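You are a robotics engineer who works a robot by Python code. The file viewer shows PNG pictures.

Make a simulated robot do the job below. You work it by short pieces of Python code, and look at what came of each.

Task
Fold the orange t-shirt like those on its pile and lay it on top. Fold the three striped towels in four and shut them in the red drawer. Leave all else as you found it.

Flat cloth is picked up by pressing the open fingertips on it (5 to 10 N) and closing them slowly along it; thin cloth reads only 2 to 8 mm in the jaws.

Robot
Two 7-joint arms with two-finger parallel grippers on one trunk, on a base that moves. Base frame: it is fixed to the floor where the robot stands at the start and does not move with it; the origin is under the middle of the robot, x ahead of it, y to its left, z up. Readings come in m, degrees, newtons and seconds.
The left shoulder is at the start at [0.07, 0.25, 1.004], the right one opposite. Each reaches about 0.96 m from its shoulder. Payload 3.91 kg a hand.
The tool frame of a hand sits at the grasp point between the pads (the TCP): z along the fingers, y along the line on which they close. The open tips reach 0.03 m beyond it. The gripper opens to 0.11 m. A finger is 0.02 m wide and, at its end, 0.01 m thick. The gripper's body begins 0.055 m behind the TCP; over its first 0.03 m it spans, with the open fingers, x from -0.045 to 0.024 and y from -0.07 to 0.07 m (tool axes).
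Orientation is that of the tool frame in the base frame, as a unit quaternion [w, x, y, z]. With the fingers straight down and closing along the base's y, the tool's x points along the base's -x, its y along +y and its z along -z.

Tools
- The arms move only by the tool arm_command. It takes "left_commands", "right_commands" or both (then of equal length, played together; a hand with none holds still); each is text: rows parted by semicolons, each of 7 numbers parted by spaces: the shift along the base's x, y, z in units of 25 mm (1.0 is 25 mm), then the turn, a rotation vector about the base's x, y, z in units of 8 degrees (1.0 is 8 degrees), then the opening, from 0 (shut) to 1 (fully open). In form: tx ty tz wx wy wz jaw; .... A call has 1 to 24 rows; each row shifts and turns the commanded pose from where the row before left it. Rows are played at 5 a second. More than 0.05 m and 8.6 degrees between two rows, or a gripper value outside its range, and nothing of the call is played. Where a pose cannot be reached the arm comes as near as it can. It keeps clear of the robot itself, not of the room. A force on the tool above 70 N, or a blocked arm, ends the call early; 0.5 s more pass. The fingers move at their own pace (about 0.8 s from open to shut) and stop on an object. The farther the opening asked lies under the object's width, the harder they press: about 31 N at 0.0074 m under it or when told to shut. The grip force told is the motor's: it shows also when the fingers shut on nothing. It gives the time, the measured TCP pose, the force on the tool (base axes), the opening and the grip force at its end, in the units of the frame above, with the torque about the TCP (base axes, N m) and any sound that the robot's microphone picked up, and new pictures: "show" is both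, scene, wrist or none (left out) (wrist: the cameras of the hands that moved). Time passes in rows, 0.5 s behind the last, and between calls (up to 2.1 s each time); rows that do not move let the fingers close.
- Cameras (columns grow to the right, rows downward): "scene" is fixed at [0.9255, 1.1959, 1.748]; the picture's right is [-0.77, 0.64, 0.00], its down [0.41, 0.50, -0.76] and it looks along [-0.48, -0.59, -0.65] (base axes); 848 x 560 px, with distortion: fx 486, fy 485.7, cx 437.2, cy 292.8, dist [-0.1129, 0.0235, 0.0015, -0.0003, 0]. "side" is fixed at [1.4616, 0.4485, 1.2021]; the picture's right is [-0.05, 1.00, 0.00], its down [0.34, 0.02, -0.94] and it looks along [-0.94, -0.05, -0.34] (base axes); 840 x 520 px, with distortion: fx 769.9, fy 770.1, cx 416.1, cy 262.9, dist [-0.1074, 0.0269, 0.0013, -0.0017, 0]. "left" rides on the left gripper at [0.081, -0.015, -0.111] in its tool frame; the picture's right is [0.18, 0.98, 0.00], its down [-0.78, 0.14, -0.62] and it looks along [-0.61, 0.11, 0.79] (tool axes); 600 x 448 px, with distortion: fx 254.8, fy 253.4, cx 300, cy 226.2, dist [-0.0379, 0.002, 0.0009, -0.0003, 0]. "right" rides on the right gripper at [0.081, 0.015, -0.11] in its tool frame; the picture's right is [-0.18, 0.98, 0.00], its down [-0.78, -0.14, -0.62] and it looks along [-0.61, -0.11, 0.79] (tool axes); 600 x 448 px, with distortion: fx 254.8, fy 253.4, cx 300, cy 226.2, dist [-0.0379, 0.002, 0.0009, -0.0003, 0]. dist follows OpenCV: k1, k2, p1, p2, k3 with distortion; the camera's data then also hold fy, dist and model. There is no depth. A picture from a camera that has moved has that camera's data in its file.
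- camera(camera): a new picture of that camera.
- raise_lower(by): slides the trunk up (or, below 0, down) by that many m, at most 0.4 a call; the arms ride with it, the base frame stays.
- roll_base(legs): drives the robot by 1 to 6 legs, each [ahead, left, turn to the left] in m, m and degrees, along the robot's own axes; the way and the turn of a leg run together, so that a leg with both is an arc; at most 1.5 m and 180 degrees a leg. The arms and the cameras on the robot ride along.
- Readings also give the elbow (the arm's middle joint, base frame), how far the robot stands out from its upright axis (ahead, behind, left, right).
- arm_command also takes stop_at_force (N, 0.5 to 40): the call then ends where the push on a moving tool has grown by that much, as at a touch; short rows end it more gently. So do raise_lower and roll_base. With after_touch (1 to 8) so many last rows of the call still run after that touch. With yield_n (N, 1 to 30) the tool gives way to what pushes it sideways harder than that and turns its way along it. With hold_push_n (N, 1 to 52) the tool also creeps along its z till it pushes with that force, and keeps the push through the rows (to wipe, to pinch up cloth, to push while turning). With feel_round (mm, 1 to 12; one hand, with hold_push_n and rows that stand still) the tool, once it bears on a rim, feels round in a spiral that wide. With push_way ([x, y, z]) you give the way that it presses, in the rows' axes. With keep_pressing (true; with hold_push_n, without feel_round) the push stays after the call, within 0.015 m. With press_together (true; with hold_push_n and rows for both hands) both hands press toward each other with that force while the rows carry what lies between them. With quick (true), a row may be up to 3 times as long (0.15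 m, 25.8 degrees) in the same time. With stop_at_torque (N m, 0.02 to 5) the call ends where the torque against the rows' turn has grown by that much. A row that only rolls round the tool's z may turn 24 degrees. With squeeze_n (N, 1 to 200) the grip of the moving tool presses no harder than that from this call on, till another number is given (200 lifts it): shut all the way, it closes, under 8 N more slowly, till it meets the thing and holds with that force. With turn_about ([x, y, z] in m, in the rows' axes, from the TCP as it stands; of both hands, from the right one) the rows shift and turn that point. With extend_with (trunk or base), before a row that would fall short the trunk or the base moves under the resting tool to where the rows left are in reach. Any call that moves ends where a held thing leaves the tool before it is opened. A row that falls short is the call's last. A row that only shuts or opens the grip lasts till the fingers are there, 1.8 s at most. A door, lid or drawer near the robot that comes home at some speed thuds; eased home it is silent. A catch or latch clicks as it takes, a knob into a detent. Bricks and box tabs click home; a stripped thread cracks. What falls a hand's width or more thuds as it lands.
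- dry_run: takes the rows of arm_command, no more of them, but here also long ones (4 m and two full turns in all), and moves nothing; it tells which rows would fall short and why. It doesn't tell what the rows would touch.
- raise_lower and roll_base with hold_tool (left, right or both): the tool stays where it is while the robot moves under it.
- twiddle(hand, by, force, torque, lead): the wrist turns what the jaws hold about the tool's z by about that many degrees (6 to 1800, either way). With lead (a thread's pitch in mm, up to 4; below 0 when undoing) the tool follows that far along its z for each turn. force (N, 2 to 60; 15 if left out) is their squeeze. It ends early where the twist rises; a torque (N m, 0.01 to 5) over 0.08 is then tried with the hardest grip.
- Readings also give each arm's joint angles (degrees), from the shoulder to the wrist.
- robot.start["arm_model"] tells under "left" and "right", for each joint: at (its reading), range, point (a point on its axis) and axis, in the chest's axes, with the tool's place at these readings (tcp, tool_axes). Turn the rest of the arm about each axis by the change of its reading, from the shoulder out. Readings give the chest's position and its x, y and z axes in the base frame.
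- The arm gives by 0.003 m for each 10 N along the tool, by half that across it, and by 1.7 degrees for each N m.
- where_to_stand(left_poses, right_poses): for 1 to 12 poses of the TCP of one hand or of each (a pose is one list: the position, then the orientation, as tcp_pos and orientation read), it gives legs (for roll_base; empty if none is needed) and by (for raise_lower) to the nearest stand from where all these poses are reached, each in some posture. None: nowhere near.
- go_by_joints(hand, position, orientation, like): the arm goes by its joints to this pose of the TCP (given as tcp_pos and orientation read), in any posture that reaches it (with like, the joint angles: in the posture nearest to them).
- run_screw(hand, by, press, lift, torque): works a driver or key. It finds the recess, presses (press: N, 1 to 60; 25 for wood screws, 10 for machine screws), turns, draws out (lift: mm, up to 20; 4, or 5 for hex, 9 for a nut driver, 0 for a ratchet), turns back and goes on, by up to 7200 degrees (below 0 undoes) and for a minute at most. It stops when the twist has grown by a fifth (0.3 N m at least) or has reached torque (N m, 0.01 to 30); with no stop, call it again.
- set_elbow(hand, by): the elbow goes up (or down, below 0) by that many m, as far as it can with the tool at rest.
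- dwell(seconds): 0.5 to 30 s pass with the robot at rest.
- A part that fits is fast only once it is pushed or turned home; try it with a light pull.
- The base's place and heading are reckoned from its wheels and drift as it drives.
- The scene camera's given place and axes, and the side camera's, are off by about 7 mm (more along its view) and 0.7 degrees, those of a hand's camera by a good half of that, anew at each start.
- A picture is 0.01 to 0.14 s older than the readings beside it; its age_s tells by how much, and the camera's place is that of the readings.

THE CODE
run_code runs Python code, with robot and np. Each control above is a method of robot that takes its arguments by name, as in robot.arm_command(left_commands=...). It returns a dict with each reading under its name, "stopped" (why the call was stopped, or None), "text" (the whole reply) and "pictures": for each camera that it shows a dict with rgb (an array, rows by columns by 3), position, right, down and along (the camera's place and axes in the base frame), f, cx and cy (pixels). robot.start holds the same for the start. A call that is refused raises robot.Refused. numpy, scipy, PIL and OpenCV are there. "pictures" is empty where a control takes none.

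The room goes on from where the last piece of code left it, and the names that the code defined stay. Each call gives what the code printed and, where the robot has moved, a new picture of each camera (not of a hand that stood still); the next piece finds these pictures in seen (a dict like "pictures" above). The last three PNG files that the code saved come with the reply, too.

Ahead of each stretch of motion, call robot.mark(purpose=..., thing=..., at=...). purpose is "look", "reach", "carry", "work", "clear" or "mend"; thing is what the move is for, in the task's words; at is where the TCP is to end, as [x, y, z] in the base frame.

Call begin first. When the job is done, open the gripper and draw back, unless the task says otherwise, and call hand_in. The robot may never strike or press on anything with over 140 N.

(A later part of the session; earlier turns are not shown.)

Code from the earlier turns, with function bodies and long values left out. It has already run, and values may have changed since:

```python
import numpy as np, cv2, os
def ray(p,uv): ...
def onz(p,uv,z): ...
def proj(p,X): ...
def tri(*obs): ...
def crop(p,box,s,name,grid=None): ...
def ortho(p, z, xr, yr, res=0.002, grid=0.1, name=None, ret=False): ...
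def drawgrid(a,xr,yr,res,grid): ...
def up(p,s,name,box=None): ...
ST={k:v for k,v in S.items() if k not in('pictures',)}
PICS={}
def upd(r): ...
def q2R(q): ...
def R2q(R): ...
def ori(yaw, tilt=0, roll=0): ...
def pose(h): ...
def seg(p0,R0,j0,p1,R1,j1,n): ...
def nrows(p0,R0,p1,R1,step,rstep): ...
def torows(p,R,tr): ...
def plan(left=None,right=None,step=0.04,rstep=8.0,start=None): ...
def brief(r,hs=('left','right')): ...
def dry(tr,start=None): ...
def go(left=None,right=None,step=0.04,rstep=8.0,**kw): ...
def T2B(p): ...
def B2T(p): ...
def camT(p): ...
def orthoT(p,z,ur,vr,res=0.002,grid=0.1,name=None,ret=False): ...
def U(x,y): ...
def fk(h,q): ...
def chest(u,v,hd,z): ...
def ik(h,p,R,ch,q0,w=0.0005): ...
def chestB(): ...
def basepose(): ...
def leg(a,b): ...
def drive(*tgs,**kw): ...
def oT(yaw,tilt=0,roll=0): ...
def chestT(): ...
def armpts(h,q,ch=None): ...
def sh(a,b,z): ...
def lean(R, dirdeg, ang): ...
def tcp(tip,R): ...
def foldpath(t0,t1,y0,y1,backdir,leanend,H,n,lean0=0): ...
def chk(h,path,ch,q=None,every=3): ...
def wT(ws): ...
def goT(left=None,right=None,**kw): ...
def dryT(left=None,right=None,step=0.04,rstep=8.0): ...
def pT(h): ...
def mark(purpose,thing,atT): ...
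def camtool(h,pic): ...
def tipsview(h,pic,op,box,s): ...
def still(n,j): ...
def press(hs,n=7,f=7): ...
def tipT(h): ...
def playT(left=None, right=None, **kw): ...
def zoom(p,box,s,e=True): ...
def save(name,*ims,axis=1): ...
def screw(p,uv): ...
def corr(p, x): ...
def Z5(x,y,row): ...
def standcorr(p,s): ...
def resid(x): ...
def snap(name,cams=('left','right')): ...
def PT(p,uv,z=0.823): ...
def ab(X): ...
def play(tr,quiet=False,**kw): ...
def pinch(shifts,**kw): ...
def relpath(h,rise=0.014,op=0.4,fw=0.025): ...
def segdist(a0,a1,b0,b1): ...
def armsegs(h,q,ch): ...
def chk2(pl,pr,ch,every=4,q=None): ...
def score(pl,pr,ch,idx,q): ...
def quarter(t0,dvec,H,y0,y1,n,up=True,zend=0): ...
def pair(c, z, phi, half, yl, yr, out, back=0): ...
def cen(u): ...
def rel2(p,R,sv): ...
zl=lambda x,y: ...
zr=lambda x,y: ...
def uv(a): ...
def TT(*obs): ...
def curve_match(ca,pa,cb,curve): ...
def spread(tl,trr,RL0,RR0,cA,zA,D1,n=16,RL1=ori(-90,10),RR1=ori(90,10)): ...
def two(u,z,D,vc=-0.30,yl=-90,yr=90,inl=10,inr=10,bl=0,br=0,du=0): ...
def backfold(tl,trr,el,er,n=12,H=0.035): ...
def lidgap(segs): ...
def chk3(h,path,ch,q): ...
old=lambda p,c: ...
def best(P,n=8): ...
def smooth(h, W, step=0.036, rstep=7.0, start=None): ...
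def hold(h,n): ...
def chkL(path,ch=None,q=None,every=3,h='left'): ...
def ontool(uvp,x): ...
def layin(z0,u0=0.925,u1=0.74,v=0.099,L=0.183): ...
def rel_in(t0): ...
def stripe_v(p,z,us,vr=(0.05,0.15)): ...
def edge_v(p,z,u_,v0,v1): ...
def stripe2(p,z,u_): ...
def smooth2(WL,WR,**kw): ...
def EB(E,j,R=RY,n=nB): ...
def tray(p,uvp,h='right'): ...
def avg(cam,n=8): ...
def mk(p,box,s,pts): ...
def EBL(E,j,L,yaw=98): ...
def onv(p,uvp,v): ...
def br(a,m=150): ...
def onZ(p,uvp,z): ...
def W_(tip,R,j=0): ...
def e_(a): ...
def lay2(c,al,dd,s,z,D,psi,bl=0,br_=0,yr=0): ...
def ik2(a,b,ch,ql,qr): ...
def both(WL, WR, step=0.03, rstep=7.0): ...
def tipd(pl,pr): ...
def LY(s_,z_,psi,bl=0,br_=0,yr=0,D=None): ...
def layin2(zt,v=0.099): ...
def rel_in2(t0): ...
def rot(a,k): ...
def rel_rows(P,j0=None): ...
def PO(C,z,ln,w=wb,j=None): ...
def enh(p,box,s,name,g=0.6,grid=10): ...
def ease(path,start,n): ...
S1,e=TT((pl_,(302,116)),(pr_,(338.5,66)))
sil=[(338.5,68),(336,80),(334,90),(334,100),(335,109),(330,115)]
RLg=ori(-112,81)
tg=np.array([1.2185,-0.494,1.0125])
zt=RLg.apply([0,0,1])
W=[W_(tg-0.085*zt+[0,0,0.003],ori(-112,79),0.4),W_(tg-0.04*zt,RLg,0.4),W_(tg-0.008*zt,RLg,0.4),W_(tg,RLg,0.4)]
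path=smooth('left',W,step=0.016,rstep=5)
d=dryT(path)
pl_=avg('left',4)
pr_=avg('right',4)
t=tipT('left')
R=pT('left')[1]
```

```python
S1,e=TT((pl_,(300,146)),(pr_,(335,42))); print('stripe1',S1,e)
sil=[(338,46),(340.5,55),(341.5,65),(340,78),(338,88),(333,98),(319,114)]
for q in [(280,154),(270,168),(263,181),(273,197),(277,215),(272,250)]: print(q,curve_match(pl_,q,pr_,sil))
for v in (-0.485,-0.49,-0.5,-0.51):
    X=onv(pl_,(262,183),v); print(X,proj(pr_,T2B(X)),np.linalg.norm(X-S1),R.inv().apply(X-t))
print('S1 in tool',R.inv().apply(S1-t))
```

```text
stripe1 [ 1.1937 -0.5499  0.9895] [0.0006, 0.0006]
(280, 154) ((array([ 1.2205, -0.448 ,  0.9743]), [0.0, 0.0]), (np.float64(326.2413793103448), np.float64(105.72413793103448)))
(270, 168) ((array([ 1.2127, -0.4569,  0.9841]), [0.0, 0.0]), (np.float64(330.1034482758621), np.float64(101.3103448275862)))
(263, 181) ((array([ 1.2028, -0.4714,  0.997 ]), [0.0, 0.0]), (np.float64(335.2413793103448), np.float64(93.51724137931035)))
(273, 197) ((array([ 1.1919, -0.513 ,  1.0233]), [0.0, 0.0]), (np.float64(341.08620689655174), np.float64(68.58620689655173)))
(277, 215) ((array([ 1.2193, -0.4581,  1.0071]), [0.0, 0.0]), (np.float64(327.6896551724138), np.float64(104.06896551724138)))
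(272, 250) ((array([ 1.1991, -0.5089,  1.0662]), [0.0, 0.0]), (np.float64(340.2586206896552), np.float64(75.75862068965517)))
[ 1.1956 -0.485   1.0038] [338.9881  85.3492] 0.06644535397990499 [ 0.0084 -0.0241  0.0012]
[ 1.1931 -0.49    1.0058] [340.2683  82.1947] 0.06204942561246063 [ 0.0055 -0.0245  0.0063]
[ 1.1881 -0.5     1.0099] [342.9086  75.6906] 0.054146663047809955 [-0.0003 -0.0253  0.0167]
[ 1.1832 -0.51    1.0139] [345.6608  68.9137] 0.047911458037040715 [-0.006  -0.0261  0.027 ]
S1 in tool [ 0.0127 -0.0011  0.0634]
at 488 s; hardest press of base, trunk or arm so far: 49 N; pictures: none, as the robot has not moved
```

```python
yt=RLg.apply([0,1,0]); print(yt)
W=[W_(tg-0.014*zt-0.006*yt,RLg,0.45),W_(tg-0.016*zt-0.016*yt,RLg,0.5)]
path=smooth('left',W,step=0.007,rstep=5)
mark('mend','blue striped towel',W[-1][0])
r=playT(path)
```

```text
[ 0.9272 -0.3746  0.    ]
t 489.4 chest z 1.4013 []
  left T=[ 1.2202 -0.4447  1.0203] err=[-0.0007  0.001   0.0006] 0.3deg F=[1.2, -2.9, 0.7] open=0.0554 elbowT=[1.1  0.04 1.1 ] q=[ 34.  26. -69.  93. 124. -51. -90.]
at 490 s; hardest press of base, trunk or arm so far: 49 N; pictures: scene, left, side
```

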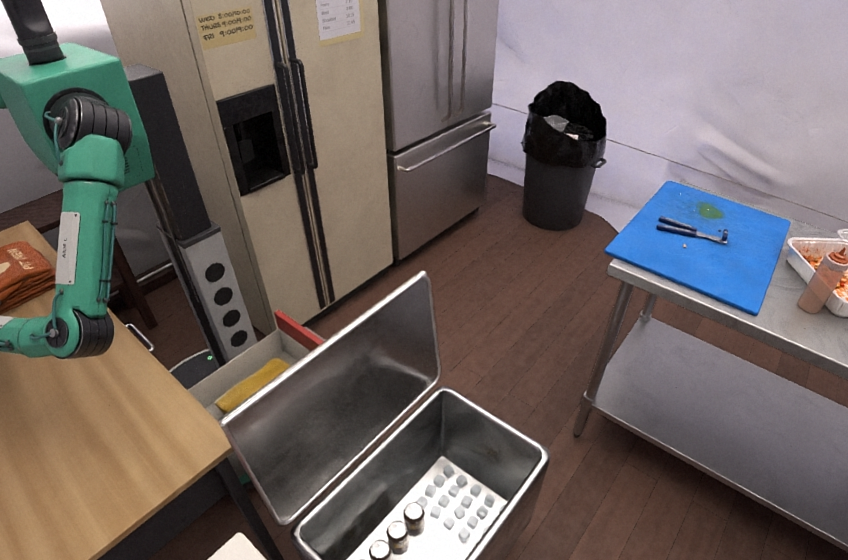

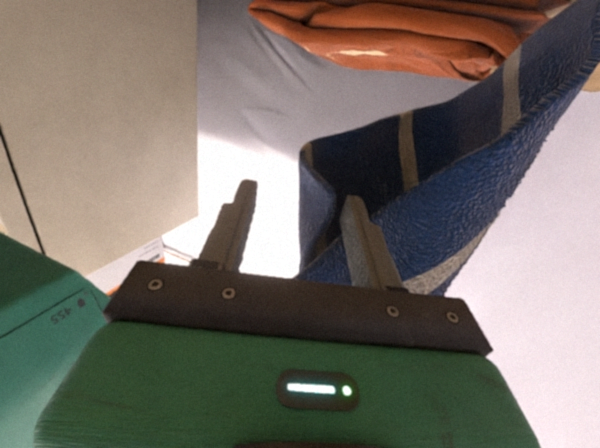

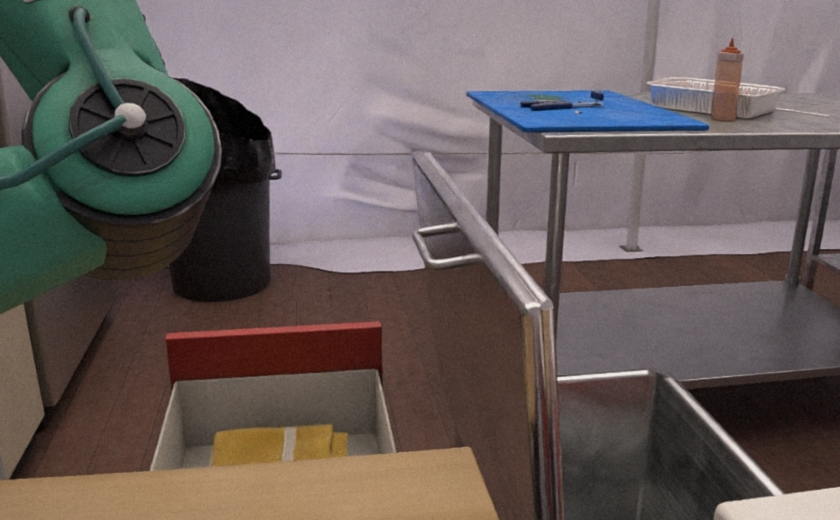

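```python
snap('b17',('left','right')); pl_,pr_=PICS['b17_left'],PICS['b17_right']
enh(pl_,(220,110,380,290),6,'a.png',grid=10); enh(pr_,(250,0,380,190),6,'b.png',grid=10)
```

```text
at 492 s; hardest press of base, trunk or arm so far: 49 N; pictures: a.png, b.png
```

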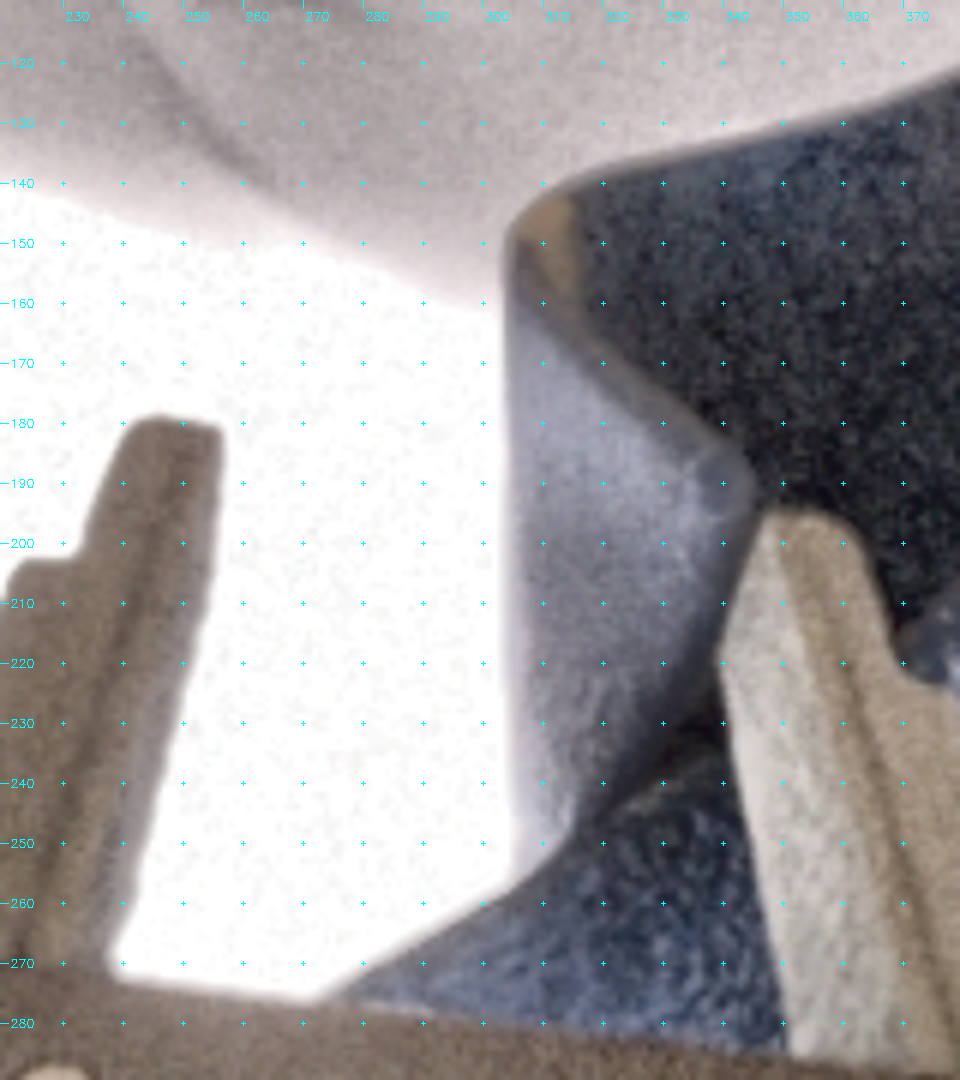

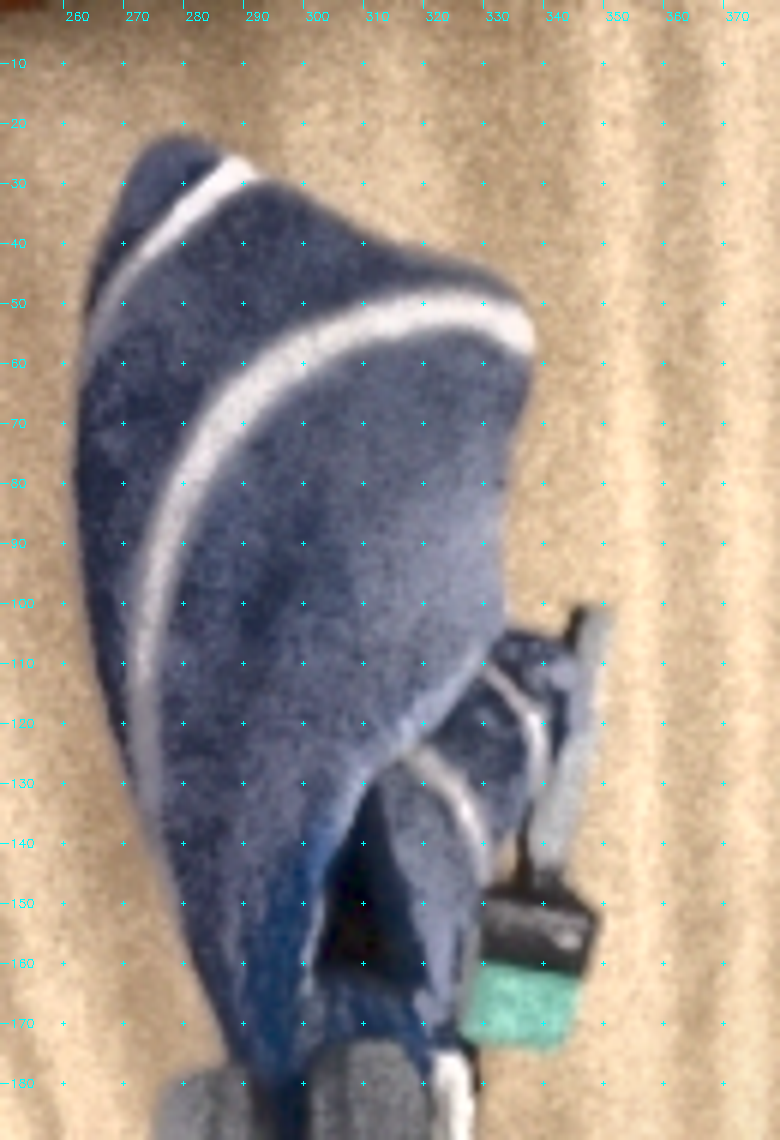

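```python
t=tipT('left'); R=pT('left')[1]
S1,e=TT((pl_,(310,144)),(pr_,(338,56))); print('stripe1',S1,e,R.inv().apply(S1-t))
for v in (-0.47,-0.48,-0.49,-0.5,-0.51):
    X=onv(pl_,(345,188),v); print(X,proj(pr_,T2B(X)),round(np.linalg.norm(X-S1),4),R.inv().apply(X-t), TT((pl_,(345,188)),(PICS['b14_left'],(329,130)))[0])
print(t)
```

```text
stripe1 [ 1.1925 -0.5291  0.9894] [0.0013, 0.0013] [0.0166 0.0055 0.0624]
[ 1.2365 -0.47    0.997 ] [317.171   97.7617] 0.0742 [ 0.0203  0.0245 -0.0091] [ 1.233  -0.4854  1.0027]
[ 1.2354 -0.48    1.0003] [317.1236  92.1836] 0.0661 [ 0.0156  0.0271 -0.    ] [ 1.233  -0.4854  1.0027]
[ 1.2342 -0.49    1.0035] [317.0736  86.4047] 0.0589 [0.0109 0.0297 0.0091] [ 1.233  -0.4854  1.0027]
[ 1.233  -0.5     1.0067] [317.0209  80.4147] 0.0528 [0.0062 0.0323 0.0181] [ 1.233  -0.4854  1.0027]
[ 1.2318 -0.51    1.0099] [316.9653  74.2027] 0.0484 [0.0014 0.035  0.0272] [ 1.233  -0.4854  1.0027]
[ 1.2092 -0.4723  1.0156]
at 492 s; hardest press of base, trunk or arm so far: 49 N; pictures: none, as the robot has not moved
```

```python
RLg=ori(-104,100); tg=np.array([1.2205,-0.500,1.0145])
W=[W_([1.222,-0.472,1.014],ori(-110,86),0.5),W_([1.2265,-0.476,1.012],ori(-106,95),0.5),W_([1.2245,-0.485,1.0125],RLg,0.5),W_(tg,RLg,0.5)]
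path=smooth('left',W,step=0.007,rstep=4)
print(len(path)); chkL(path,every=4)
d=dryT(path); print(d['text'][:100])
if 'short' not in d['text']:
    mark('reach','blue striped towel',W[-1][0])
    r=playT(path)
    snap('b18',('left','right')); pl_,pr_=PICS['b18_left'],PICS['b18_right']
    enh(pl_,(220,130,380,290),6,'a.png',grid=10); enh(pr_,(250,0,380,190),6,'b.png',grid=10)
```

```text
8
0 [ 1.23 -0.44  1.02] 0.0 0 [ 33.  25. -67.  91. 126. -52. -93.] [1.09 0.04 1.09] lid 0.274 gap 0.312 ('body', 'fingers')
4 [ 1.23 -0.45  1.01] 0.0 0 [  23.   20.  -59.   84.  135.  -56. -106.] [1.05 0.01 1.06] lid 0.279 gap 0.339 ('fingers', 'fingers')
7 [ 1.23 -0.47  1.01] 0.0 0 [  22.   17.  -58.   83.  136.  -56. -107.] [ 1.04 -0.01  1.05] lid 0.294 gap 0.337 ('fingers', 'fingers')
every row is in reach
every row is in reach
t 496.0 chest z 1.4014 []
  left T=[ 1.228  -0.4719  1.009 ] err=[ 0.0005 -0.0004 -0.0003] 0.2deg F=[0.9, -2.4, 0.7] open=0.0554 elbowT=[ 1.04 -0.01  1.05] q=[  22.   18.  -59.   84.  137.  -55. -108.]
at 497 s; hardest press of base, trunk or arm so far: 49 N; pictures: scene, left, side, a.png, b.png
```

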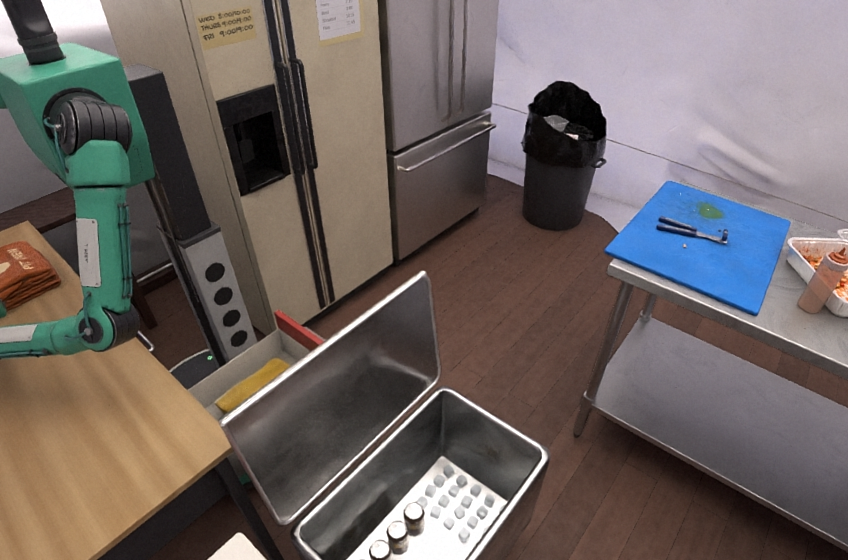

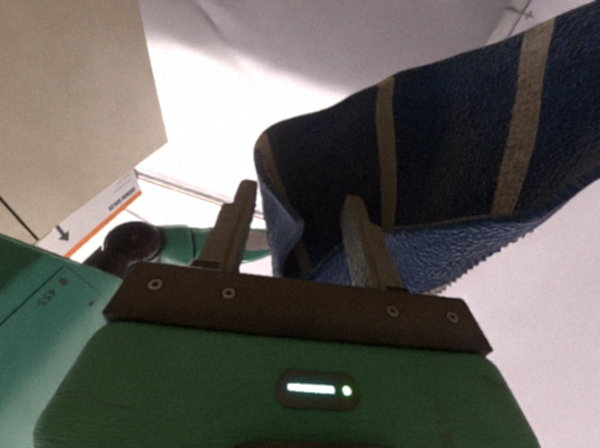

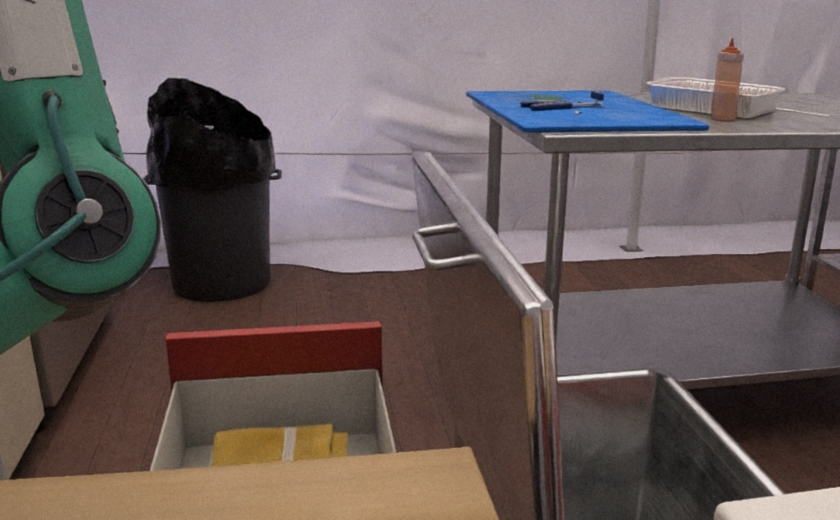

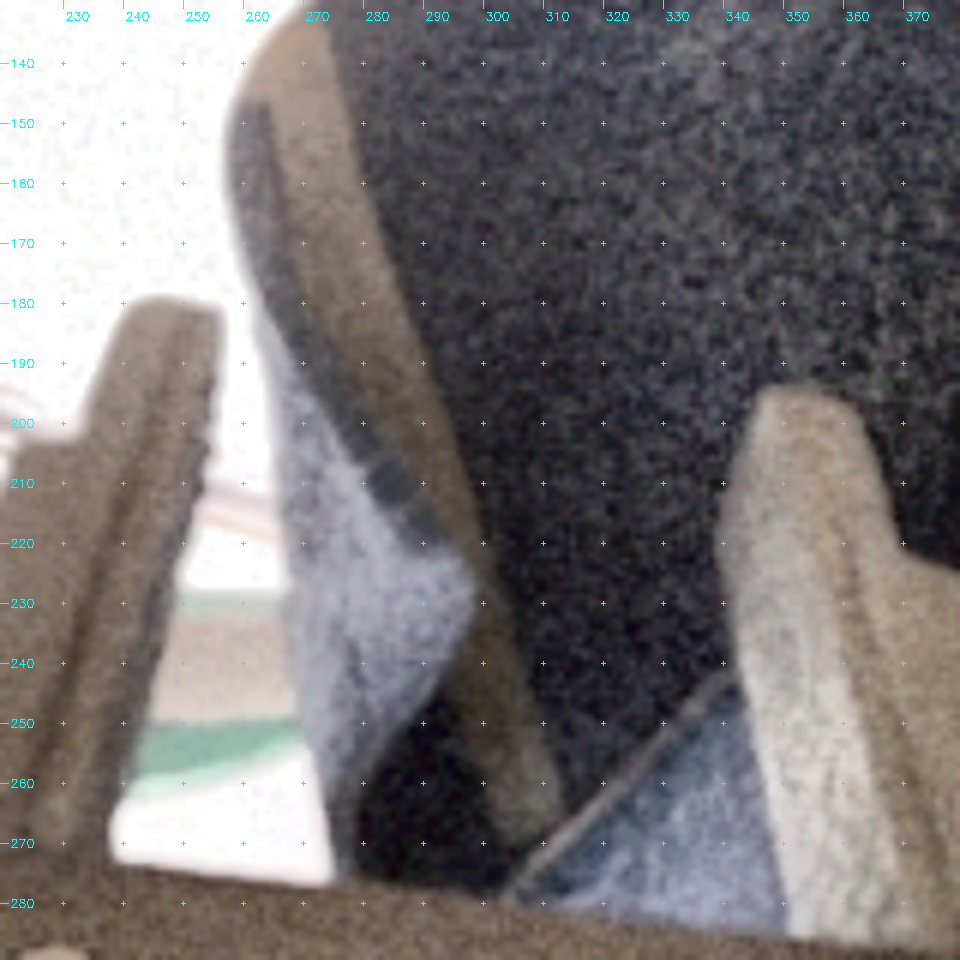

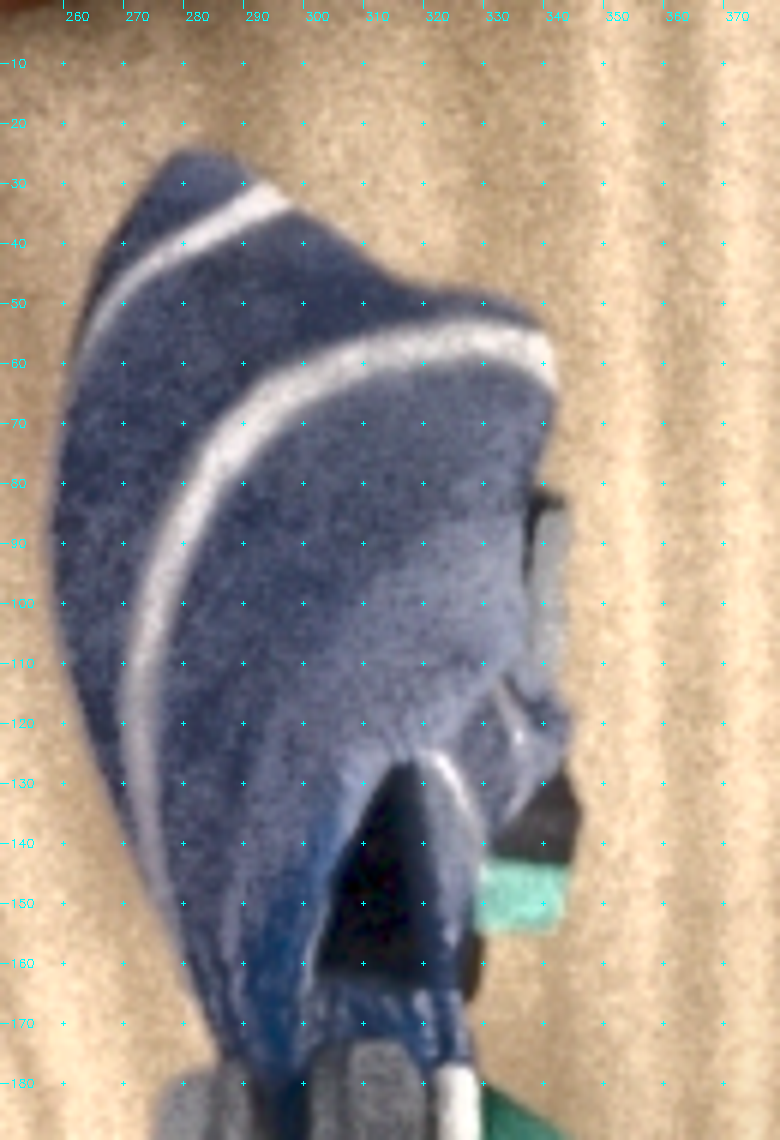

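```python
snap('b19',('left','right')); pl_,pr_=PICS['b19_left'],PICS['b19_right']
enh(pl_,(220,110,380,290),5,'a.png',grid=10); enh(pr_,(290,30,380,150),7,'b.png',grid=10)
t=tipT('left'); R=pT('left')[1]
S1,e=TT((PICS['b18_left'],(263,139)),(PICS['b18_right'],(341,60))); print('stripe1',S1,e,R.inv().apply(S1-t))
for v in (-0.46,-0.47,-0.48,-0.49,-0.5):
    X=onv(PICS['b18_left'],(298,227),v); print(X,round(np.linalg.norm(X-S1),4),round(np.linalg.norm(X-tipT('right')),4),R.inv().apply(X-t))
```

```text
stripe1 [ 1.187  -0.5222  0.9911] [0.0001, 0.0001] [ 0.0278 -0.0277  0.0247]
[ 1.2289 -0.46    0.9919] 0.075 0.3821 [ 0.0148 -0.002  -0.0445]
[ 1.2279 -0.47    1.0028] 0.0673 0.3706 [ 0.0057 -0.0006 -0.0328]
[ 1.2268 -0.48    1.0138] 0.0623 0.3593 [-0.0033  0.0008 -0.0211]
[ 1.2258 -0.49    1.0248] 0.0606 0.3482 [-0.0124  0.0022 -0.0094]
[ 1.2247 -0.5     1.0357] 0.0625 0.3375 [-0.0214  0.0037  0.0023]
at 498 s; hardest press of base, trunk or arm so far: 49 N; pictures: a.png, b.png
```

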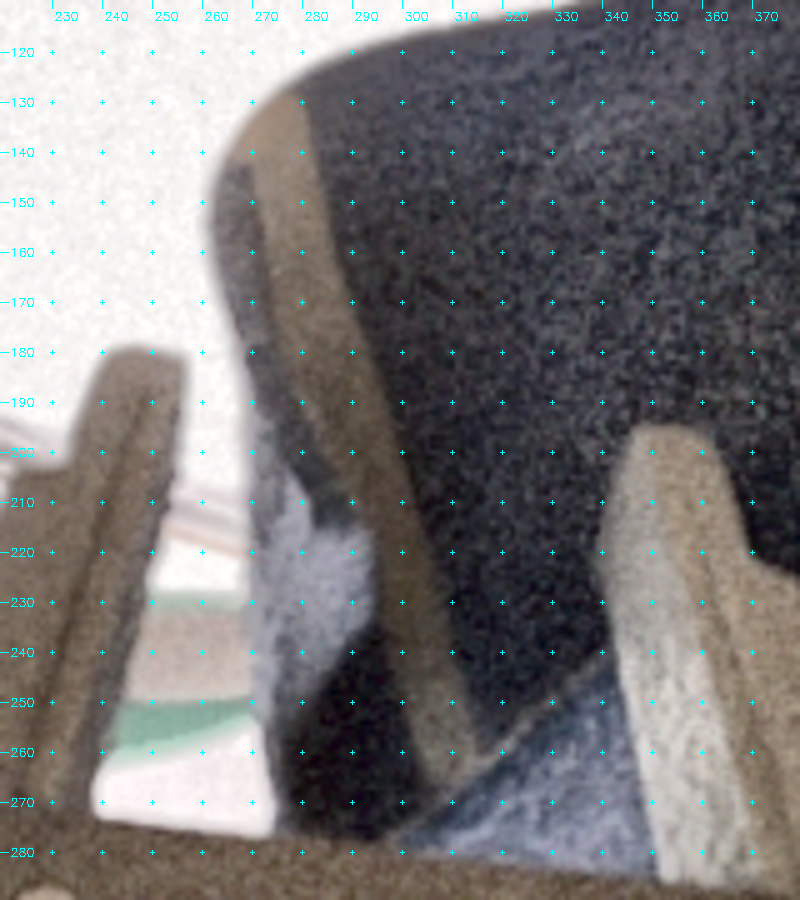

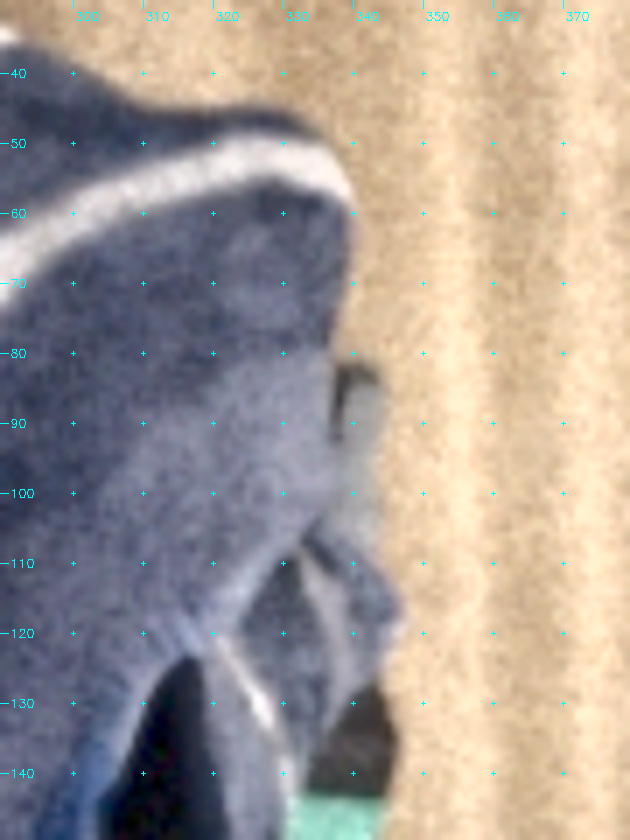

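```python
yt=RLg.apply([0,1,0])
path=[W_(tg-0.007*min(1,k/3)*yt,RLg,0.5*max(0,1-k/5)) for k in range(1,8)]
mark('reach','blue striped towel',path[-1][0])
r=playT(path); print(r['left_opening'] if 'left_opening' in r else [k for k in r if 'left' in k])
snap('b20',('left','right')); pl_,pr_=PICS['b20_left'],PICS['b20_right']
enh(pl_,(220,110,380,290),5,'a.png',grid=10)
```

```text
t 505.0 chest z 1.4014 []
  left T=[ 1.2207 -0.4697  1.0095] err=[-0.0001 -0.0001  0.0002] 0.3deg F=[1.0, -2.6, 0.6] open=0.0034 elbowT=[ 1.03 -0.    1.05] q=[  22.   18.  -59.   85.  137.  -54. -108.]
0.0034
at 505 s; hardest press of base, trunk or arm so far: 49 N; pictures: scene, left, side, a.png
```

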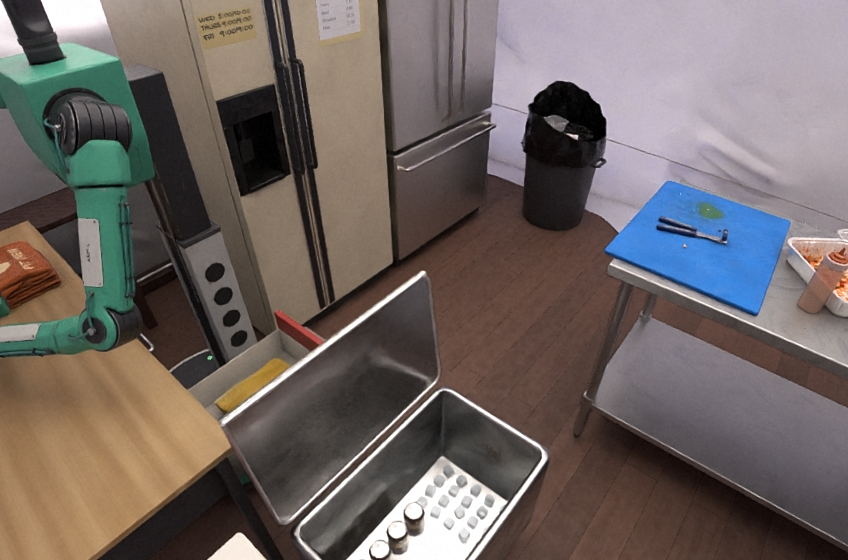

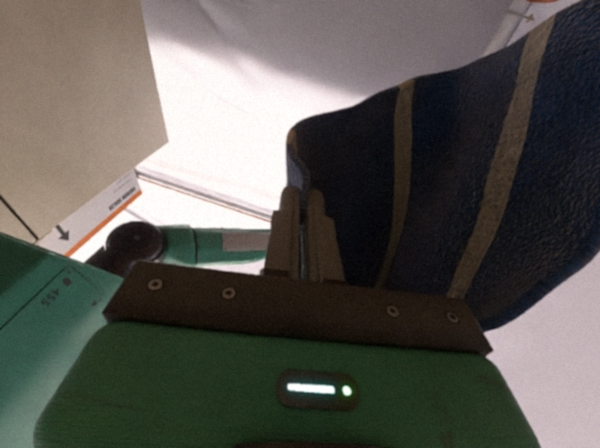

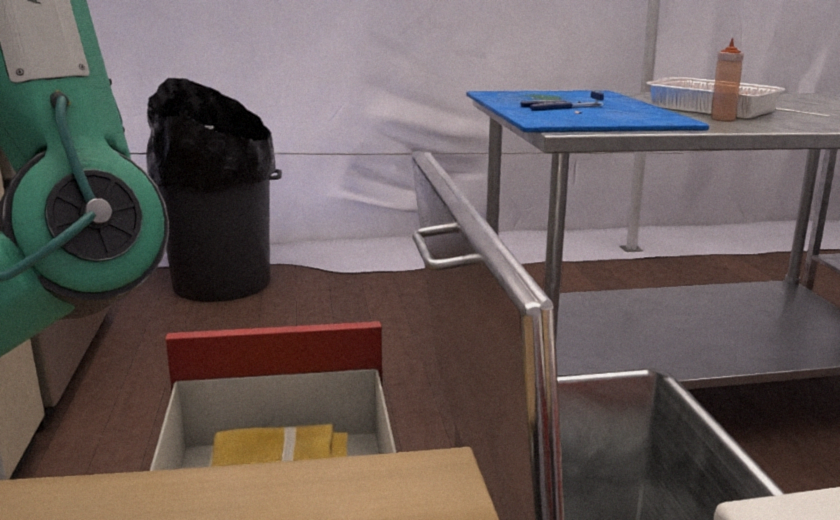

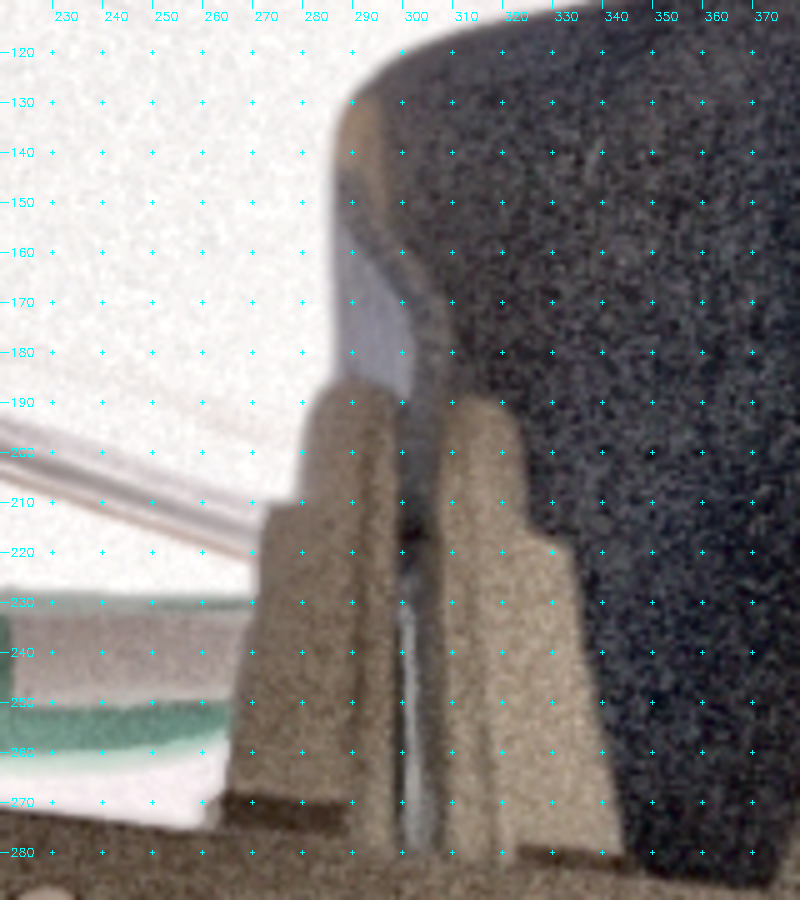

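```python
tl,trr=tipT('left'),tipT('right'); RL0,RR0=pT('left')[1],pT('right')[1]
DB=0.352; VC=-0.28
def twoB(u,z,D=None,bl=0,br_=0,yr=-58,inl=16,inr=12,du=0):
    D=D or DB
    RL=lean(ori(-90,inl),0,bl); RR=lean(lean(ori(yr),90,inr),0,br_)
    return W_([u+du,VC+D/2,z],RL),W_([u-du,VC-D/2,z-0.004],RR)
n=23; d0=tl-trr; D0=np.linalg.norm(d0); ph0=np.arcsin(-d0[2]/D0); az0=np.arctan2(d0[1],d0[0])%(2*np.pi)
A1=np.array([1.17,VC-DB/2,1.141]); L=[];Rr=[]
for k in range(1,n+1):
    x=k/n; s=0.3*x+0.7*(0.5-0.5*np.cos(np.pi*x))
    f=1-(1-min(1,s*1.8))**2; ph=ph0*(1-s); az=az0+(np.pi/2-az0)*f; Dk=D0+(DB-D0)*min(1,3*s)-0.012*np.sin(np.pi*s)
    A=trr+(A1-trr)*np.array([s,s,s**1.8]); B=A+Dk*np.array([np.cos(ph)*np.cos(az),np.cos(ph)*np.sin(az),-np.sin(ph)])+[0,0,0.004*s]
    g=1-(1-s)**1.15
    RL=ori(-104+14*g,100-84*g); y=1-(1-x)**1.15
    RR=lean(ori(90-148*y),90,12*s)
    L.append(W_(B,RL)); Rr.append(W_(A,RR))
    if k%3==0: print(k,A.round(3),B.round(3),round(max(B[2]-0.285,A[2]-0.485),3))
q=chk2(L,Rr,chestT(),every=3)
LAYB=[twoB(1.195+s_,z_,bl=b_,br_=b_) for s_,z_,b_ in [(-0.045,1.104,0),(-0.015,1.089,0),(0.035,1.07,0),(0.115,1.017,0),(0.192,0.95,3)]]
q=chk2([w[0] for w in LAYB],[w[1] for w in LAYB],chestT(),every=1,q=q)
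fin=[(W_([1.22,VC+DB/2,0.838],lean(ori(-90,10),0,40)),W_([1.22,VC-DB/2,0.836],lean(ori(-45),45,25)))]
q=chk2([w[0] for w in fin],[w[1] for w in fin],chestT(),every=1,q=q)
d=dryT(L,Rr); print(d['text'][:200])
```

```text
3 [ 1.259 -0.492  1.369] [ 1.178 -0.466  1.024] 0.884
6 [ 1.247 -0.487  1.359] [ 1.155 -0.381  1.041] 0.874
9 [ 1.232 -0.481  1.336] [ 1.186 -0.281  1.065] 0.851
12 [ 1.215 -0.474  1.297] [ 1.214 -0.207  1.089] 0.812
15 [ 1.198 -0.467  1.248] [ 1.198 -0.154  1.112] 0.827
18 [ 1.184 -0.462  1.197] [ 1.184 -0.122  1.13 ] 0.845
21 [ 1.174 -0.457  1.157] [ 1.174 -0.108  1.141] 0.856
0 L 0.0 0 [  21.   20.  -60.   88.  136.  -52. -106.] [1.03 0.01 1.05] R 0.0 0 [ 107.   38.  -80.  116.  112. -102.   -1.] [ 1.19 -0.85  1.5 ] gap 0.33 ('body', 'fingers')
3 L 0.0 0 [ 21.  32. -63. 103. 129. -43. -98.] [1.02 0.08 1.08] R 0.0 0 [109.  39. -82. 117. 113. -99.  21.] [ 1.18 -0.85  1.51] gap 0.315 ('body', 'fingers')
6 L 0.0 0 [ 25.  50. -65. 117. 122. -39. -86.] [1.01 0.18 1.16] R 0.0 0 [111.  40. -84. 120. 114. -95.  43.] [ 1.18 -0.86  1.52] gap 0.314 ('body', 'fingers')
9 L 0.0 0 [ 35.  62. -64. 121. 115. -44. -72.] [1.01 0.23 1.24] R 0.0 0 [110.  41. -88. 125. 112. -89.  66.] [ 1.18 -0.86  1.51] gap 0.314 ('fingers', 'fingers')
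12 L 0.0 0 [ 42.  71. -63. 127. 104. -52. -56.] [0.99 0.26 1.3 ] R 0.0 0 [108.  42. -91. 130. 107. -83.  89.] [ 1.18 -0.87  1.5 ] gap 0.314 ('fingers', 'fingers')
15 L 0.0 0 [ 47.  76. -62. 133.  95. -62. -43.] [0.97 0.27 1.33] R 0.0 0 [104.  42. -96. 134. 100. -76. 112.] [ 1.18 -0.87  1.47] gap 0.3 ('body', 'body')
18 L 0.0 0 [ 51.  78. -61. 138.  90. -71. -35.] [0.97 0.27 1.35] R 0.0 0 [  99.   42. -100.  137.   91.  -72.  133.] [ 1.19 -0.87  1.44] gap 0.298 ('body', 'body')
21 L 0.0 0 [ 53.  77. -60. 140.  88. -77. -30.] [0.97 0.27 1.35] R 0.0 0 [  94.   42. -102.  138.   84.  -70.  150.] [ 1.19 -0.87  1.42] gap 0.283 ('body', 'cam')
22 L 0.0 0 [ 53.  77. -60. 141.  88. -78. -29.] [0.97 0.27 1.35] R 0.0 0 [  93.   42. -102.  138.   82.  -69.  155.] [ 1.19 -0.87  1.41] gap 0.278 ('body', 'cam')
0 L 0.0 0 [ 48.  79. -64. 142.  81. -72. -29.] [0.96 0.27 1.35] R 0.0 0 [  88.   41. -106.  140.   73.  -68.  159.] [ 1.19 -0.86  1.38] gap 0.278 ('body', 'cam')
1 L 0.0 0 [ 48.  75. -65. 137.  80. -73. -31.] [0.98 0.27 1.33] R 0.0 0 [  87.   41. -107.  135.   74.  -66.  154.] [ 1.19 -0.86  1.38] gap 0.278 ('body', 'cam')
2 L 0.0 0 [ 49.  70. -65. 128.  80. -74. -35.] [1.01 0.25 1.31] R 0.0 0 [  86.   40. -107.  126.   76.  -64.  146.] [ 1.2  -0.86  1.37] gap 0.278 ('body', 'cam')
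3 L 0.0 0 [ 50.  60. -67. 112.  78. -73. -43.] [1.05 0.22 1.27] R 0.0 0 [  82.   36. -107.  110.   79.  -60.  133.] [ 1.21 -0.84  1.35] gap 0.278 ('body', 'cam')
4 L 0.0 0 [ 49.  51. -69.  94.  75. -68. -52.] [1.09 0.18 1.23] R 0.0 0 [  77.   30. -108.   92.   79.  -54.  123.] [ 1.22 -0.8   1.31] gap 0.278 ('body', 'cam')
0 L 0.0 0 [ -7.  54. -48. 115.  -9. -41. -18.] [0.87 0.2  1.15] R 0.0 0 [  50.   40. -106.  112.   21.  -50.  143.] [ 1.12 -0.86  1.19] gap 0.289 ('wrist', 'cam')
every row is in reach
every row is in reach
at 505 s; hardest press of base, trunk or arm so far: 49 N; pictures: scene, side
```

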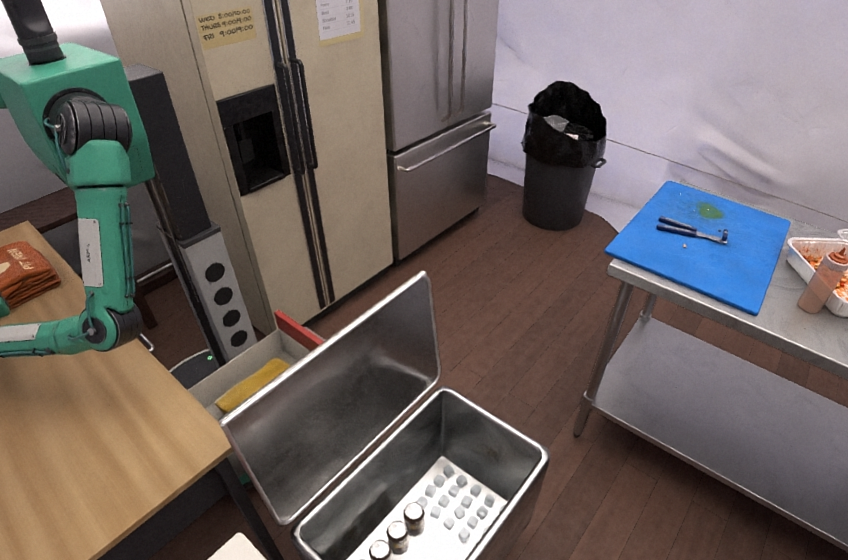

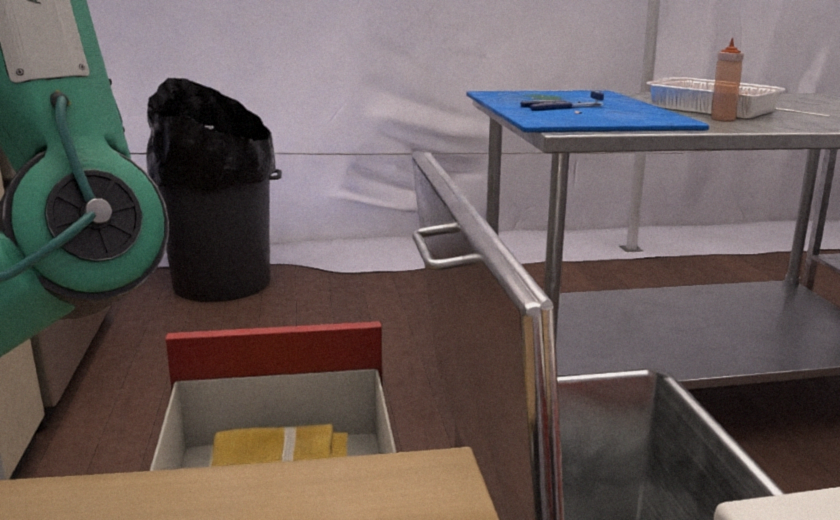

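```python
A1=np.array([1.195,VC-DB/2,1.141]); L=[];Rr=[]
for k in range(1,n+1):
    x=k/n; s=0.3*x+0.7*(0.5-0.5*np.cos(np.pi*x))
    f=1-(1-min(1,s*2.6))**2; ph=ph0*(1-s); az=az0+(np.pi/2-az0)*f; Dk=D0+(DB-D0)*min(1,3*s)-0.012*np.sin(np.pi*s)
    A=trr+(A1-trr)*np.array([1-(1-s)**2,s,s**2.5]); B=A+Dk*np.array([np.cos(ph)*np.cos(az),np.cos(ph)*np.sin(az),-np.sin(ph)])+[0,0,0.004*s]
    g=1-(1-s)**1.15
    RL=ori(-104+14*g,100-84*g); y=1-(1-x)**1.1
    RR=lean(ori(90-148*y),90,12*s)
    L.append(W_(B,RL)); Rr.append(W_(A,RR))
    if k%3==0: print(k,A.round(3),B.round(3),round(max(B[2]-0.285,A[2]-0.485),3))
d=dryT(L,Rr); print(d['text'][:200])
if 'short' not in d['text']:
    mark('work','blue striped towel',Rr[-1][0])
    r=playT(L,Rr)
```

```text
3 [ 1.256 -0.492  1.371] [ 1.18  -0.454  1.025] 0.886
6 [ 1.241 -0.487  1.367] [ 1.183 -0.359  1.049] 0.882
9 [ 1.225 -0.481  1.354] [ 1.222 -0.276  1.083] 0.869
12 [ 1.211 -0.474  1.324] [ 1.211 -0.207  1.115] 0.839
15 [ 1.201 -0.467  1.274] [ 1.201 -0.154  1.138] 0.853
18 [ 1.196 -0.462  1.215] [ 1.196 -0.122  1.148] 0.863
21 [ 1.195 -0.457  1.163] [ 1.195 -0.108  1.147] 0.862
every row is in reach
every row is in reach
t 510.6 chest z 1.4021 []
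  left T=[ 1.1951 -0.096   1.1738] err=[ 0.0001 -0.0002 -0.    ] 0.6deg F=[0.8, -0.8, -0.7] open=0.0034 elbowT=[0.99 0.27 1.34] q=[ 58.  75. -64. 137.  89. -78. -30.]
  right T=[ 1.195  -0.462   1.1709] err=[-0.      0.0002  0.0006] 0.7deg F=[0.4, 0.4, -0.3] open=0.0043 elbowT=[ 1.19 -0.87  1.43] q=[  97.   42. -106.  135.   85.  -66.  150.]
at 511 s; hardest press of base, trunk or arm so far: 49 N; pictures: scene, right, left, side
```

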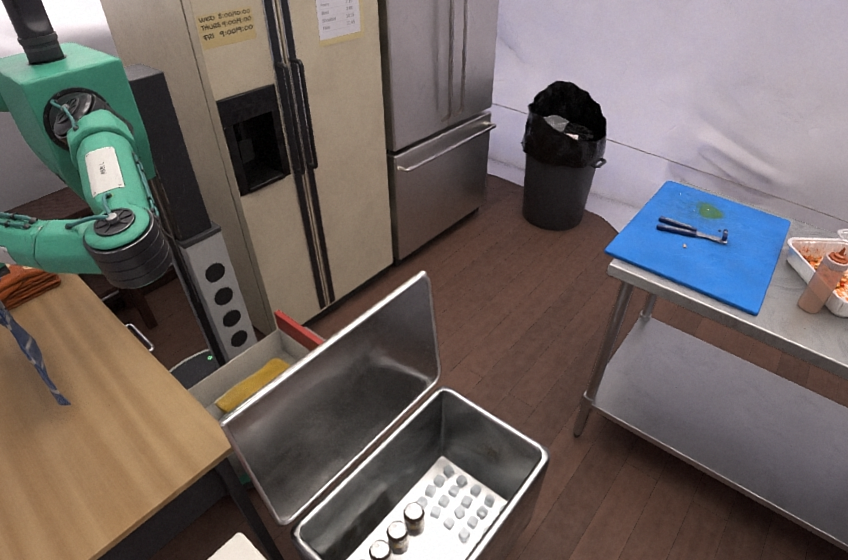

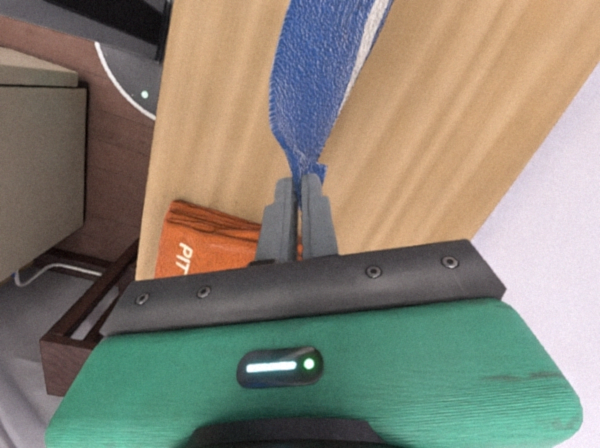

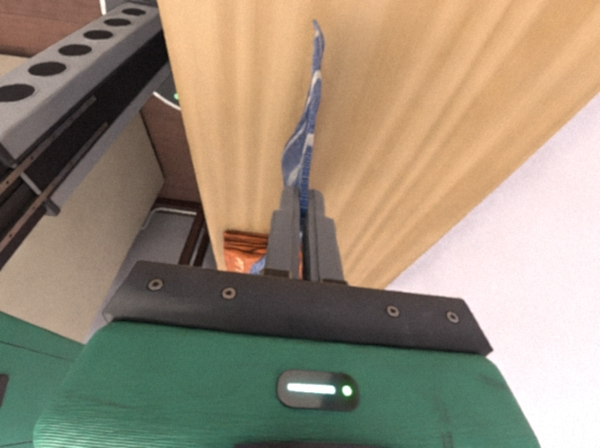

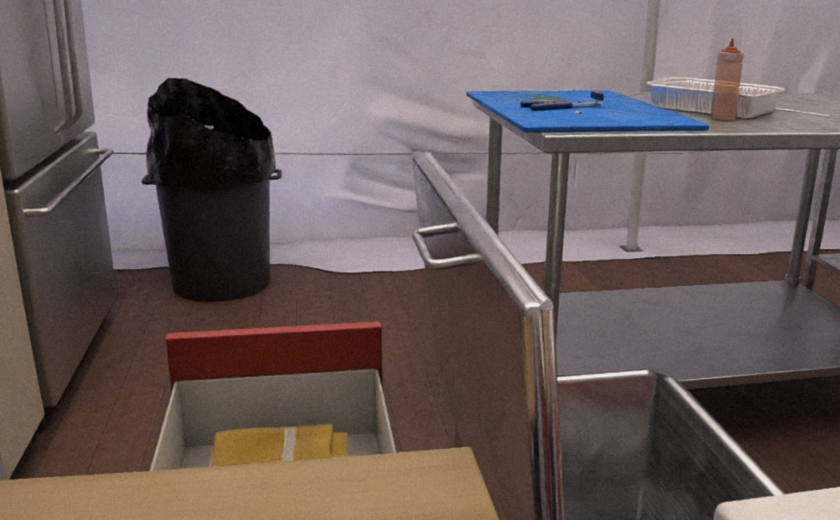

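```python
snap('b21',('left','right','scene')); pl_,pr_=PICS['b21_left'],PICS['b21_right']
crop(pl_,(150,0,450,290),3.3,'a.png',grid=20); crop(pr_,(150,0,500,290),3,'b.png',grid=20)
print(tipT('left'),tipT('right'),ST['left_contact_force'],ST['right_contact_force'],ST['left_opening'],ST['right_opening'])
```

```text
[ 1.1948 -0.1044  1.145 ] [ 1.1948 -0.4558  1.1415] [0.8, -0.8, -0.7] [0.4, 0.4, -0.3] 0.0034 0.0043
at 512 s; hardest press of base, trunk or arm so far: 49 N; pictures: a.png, b.png
```

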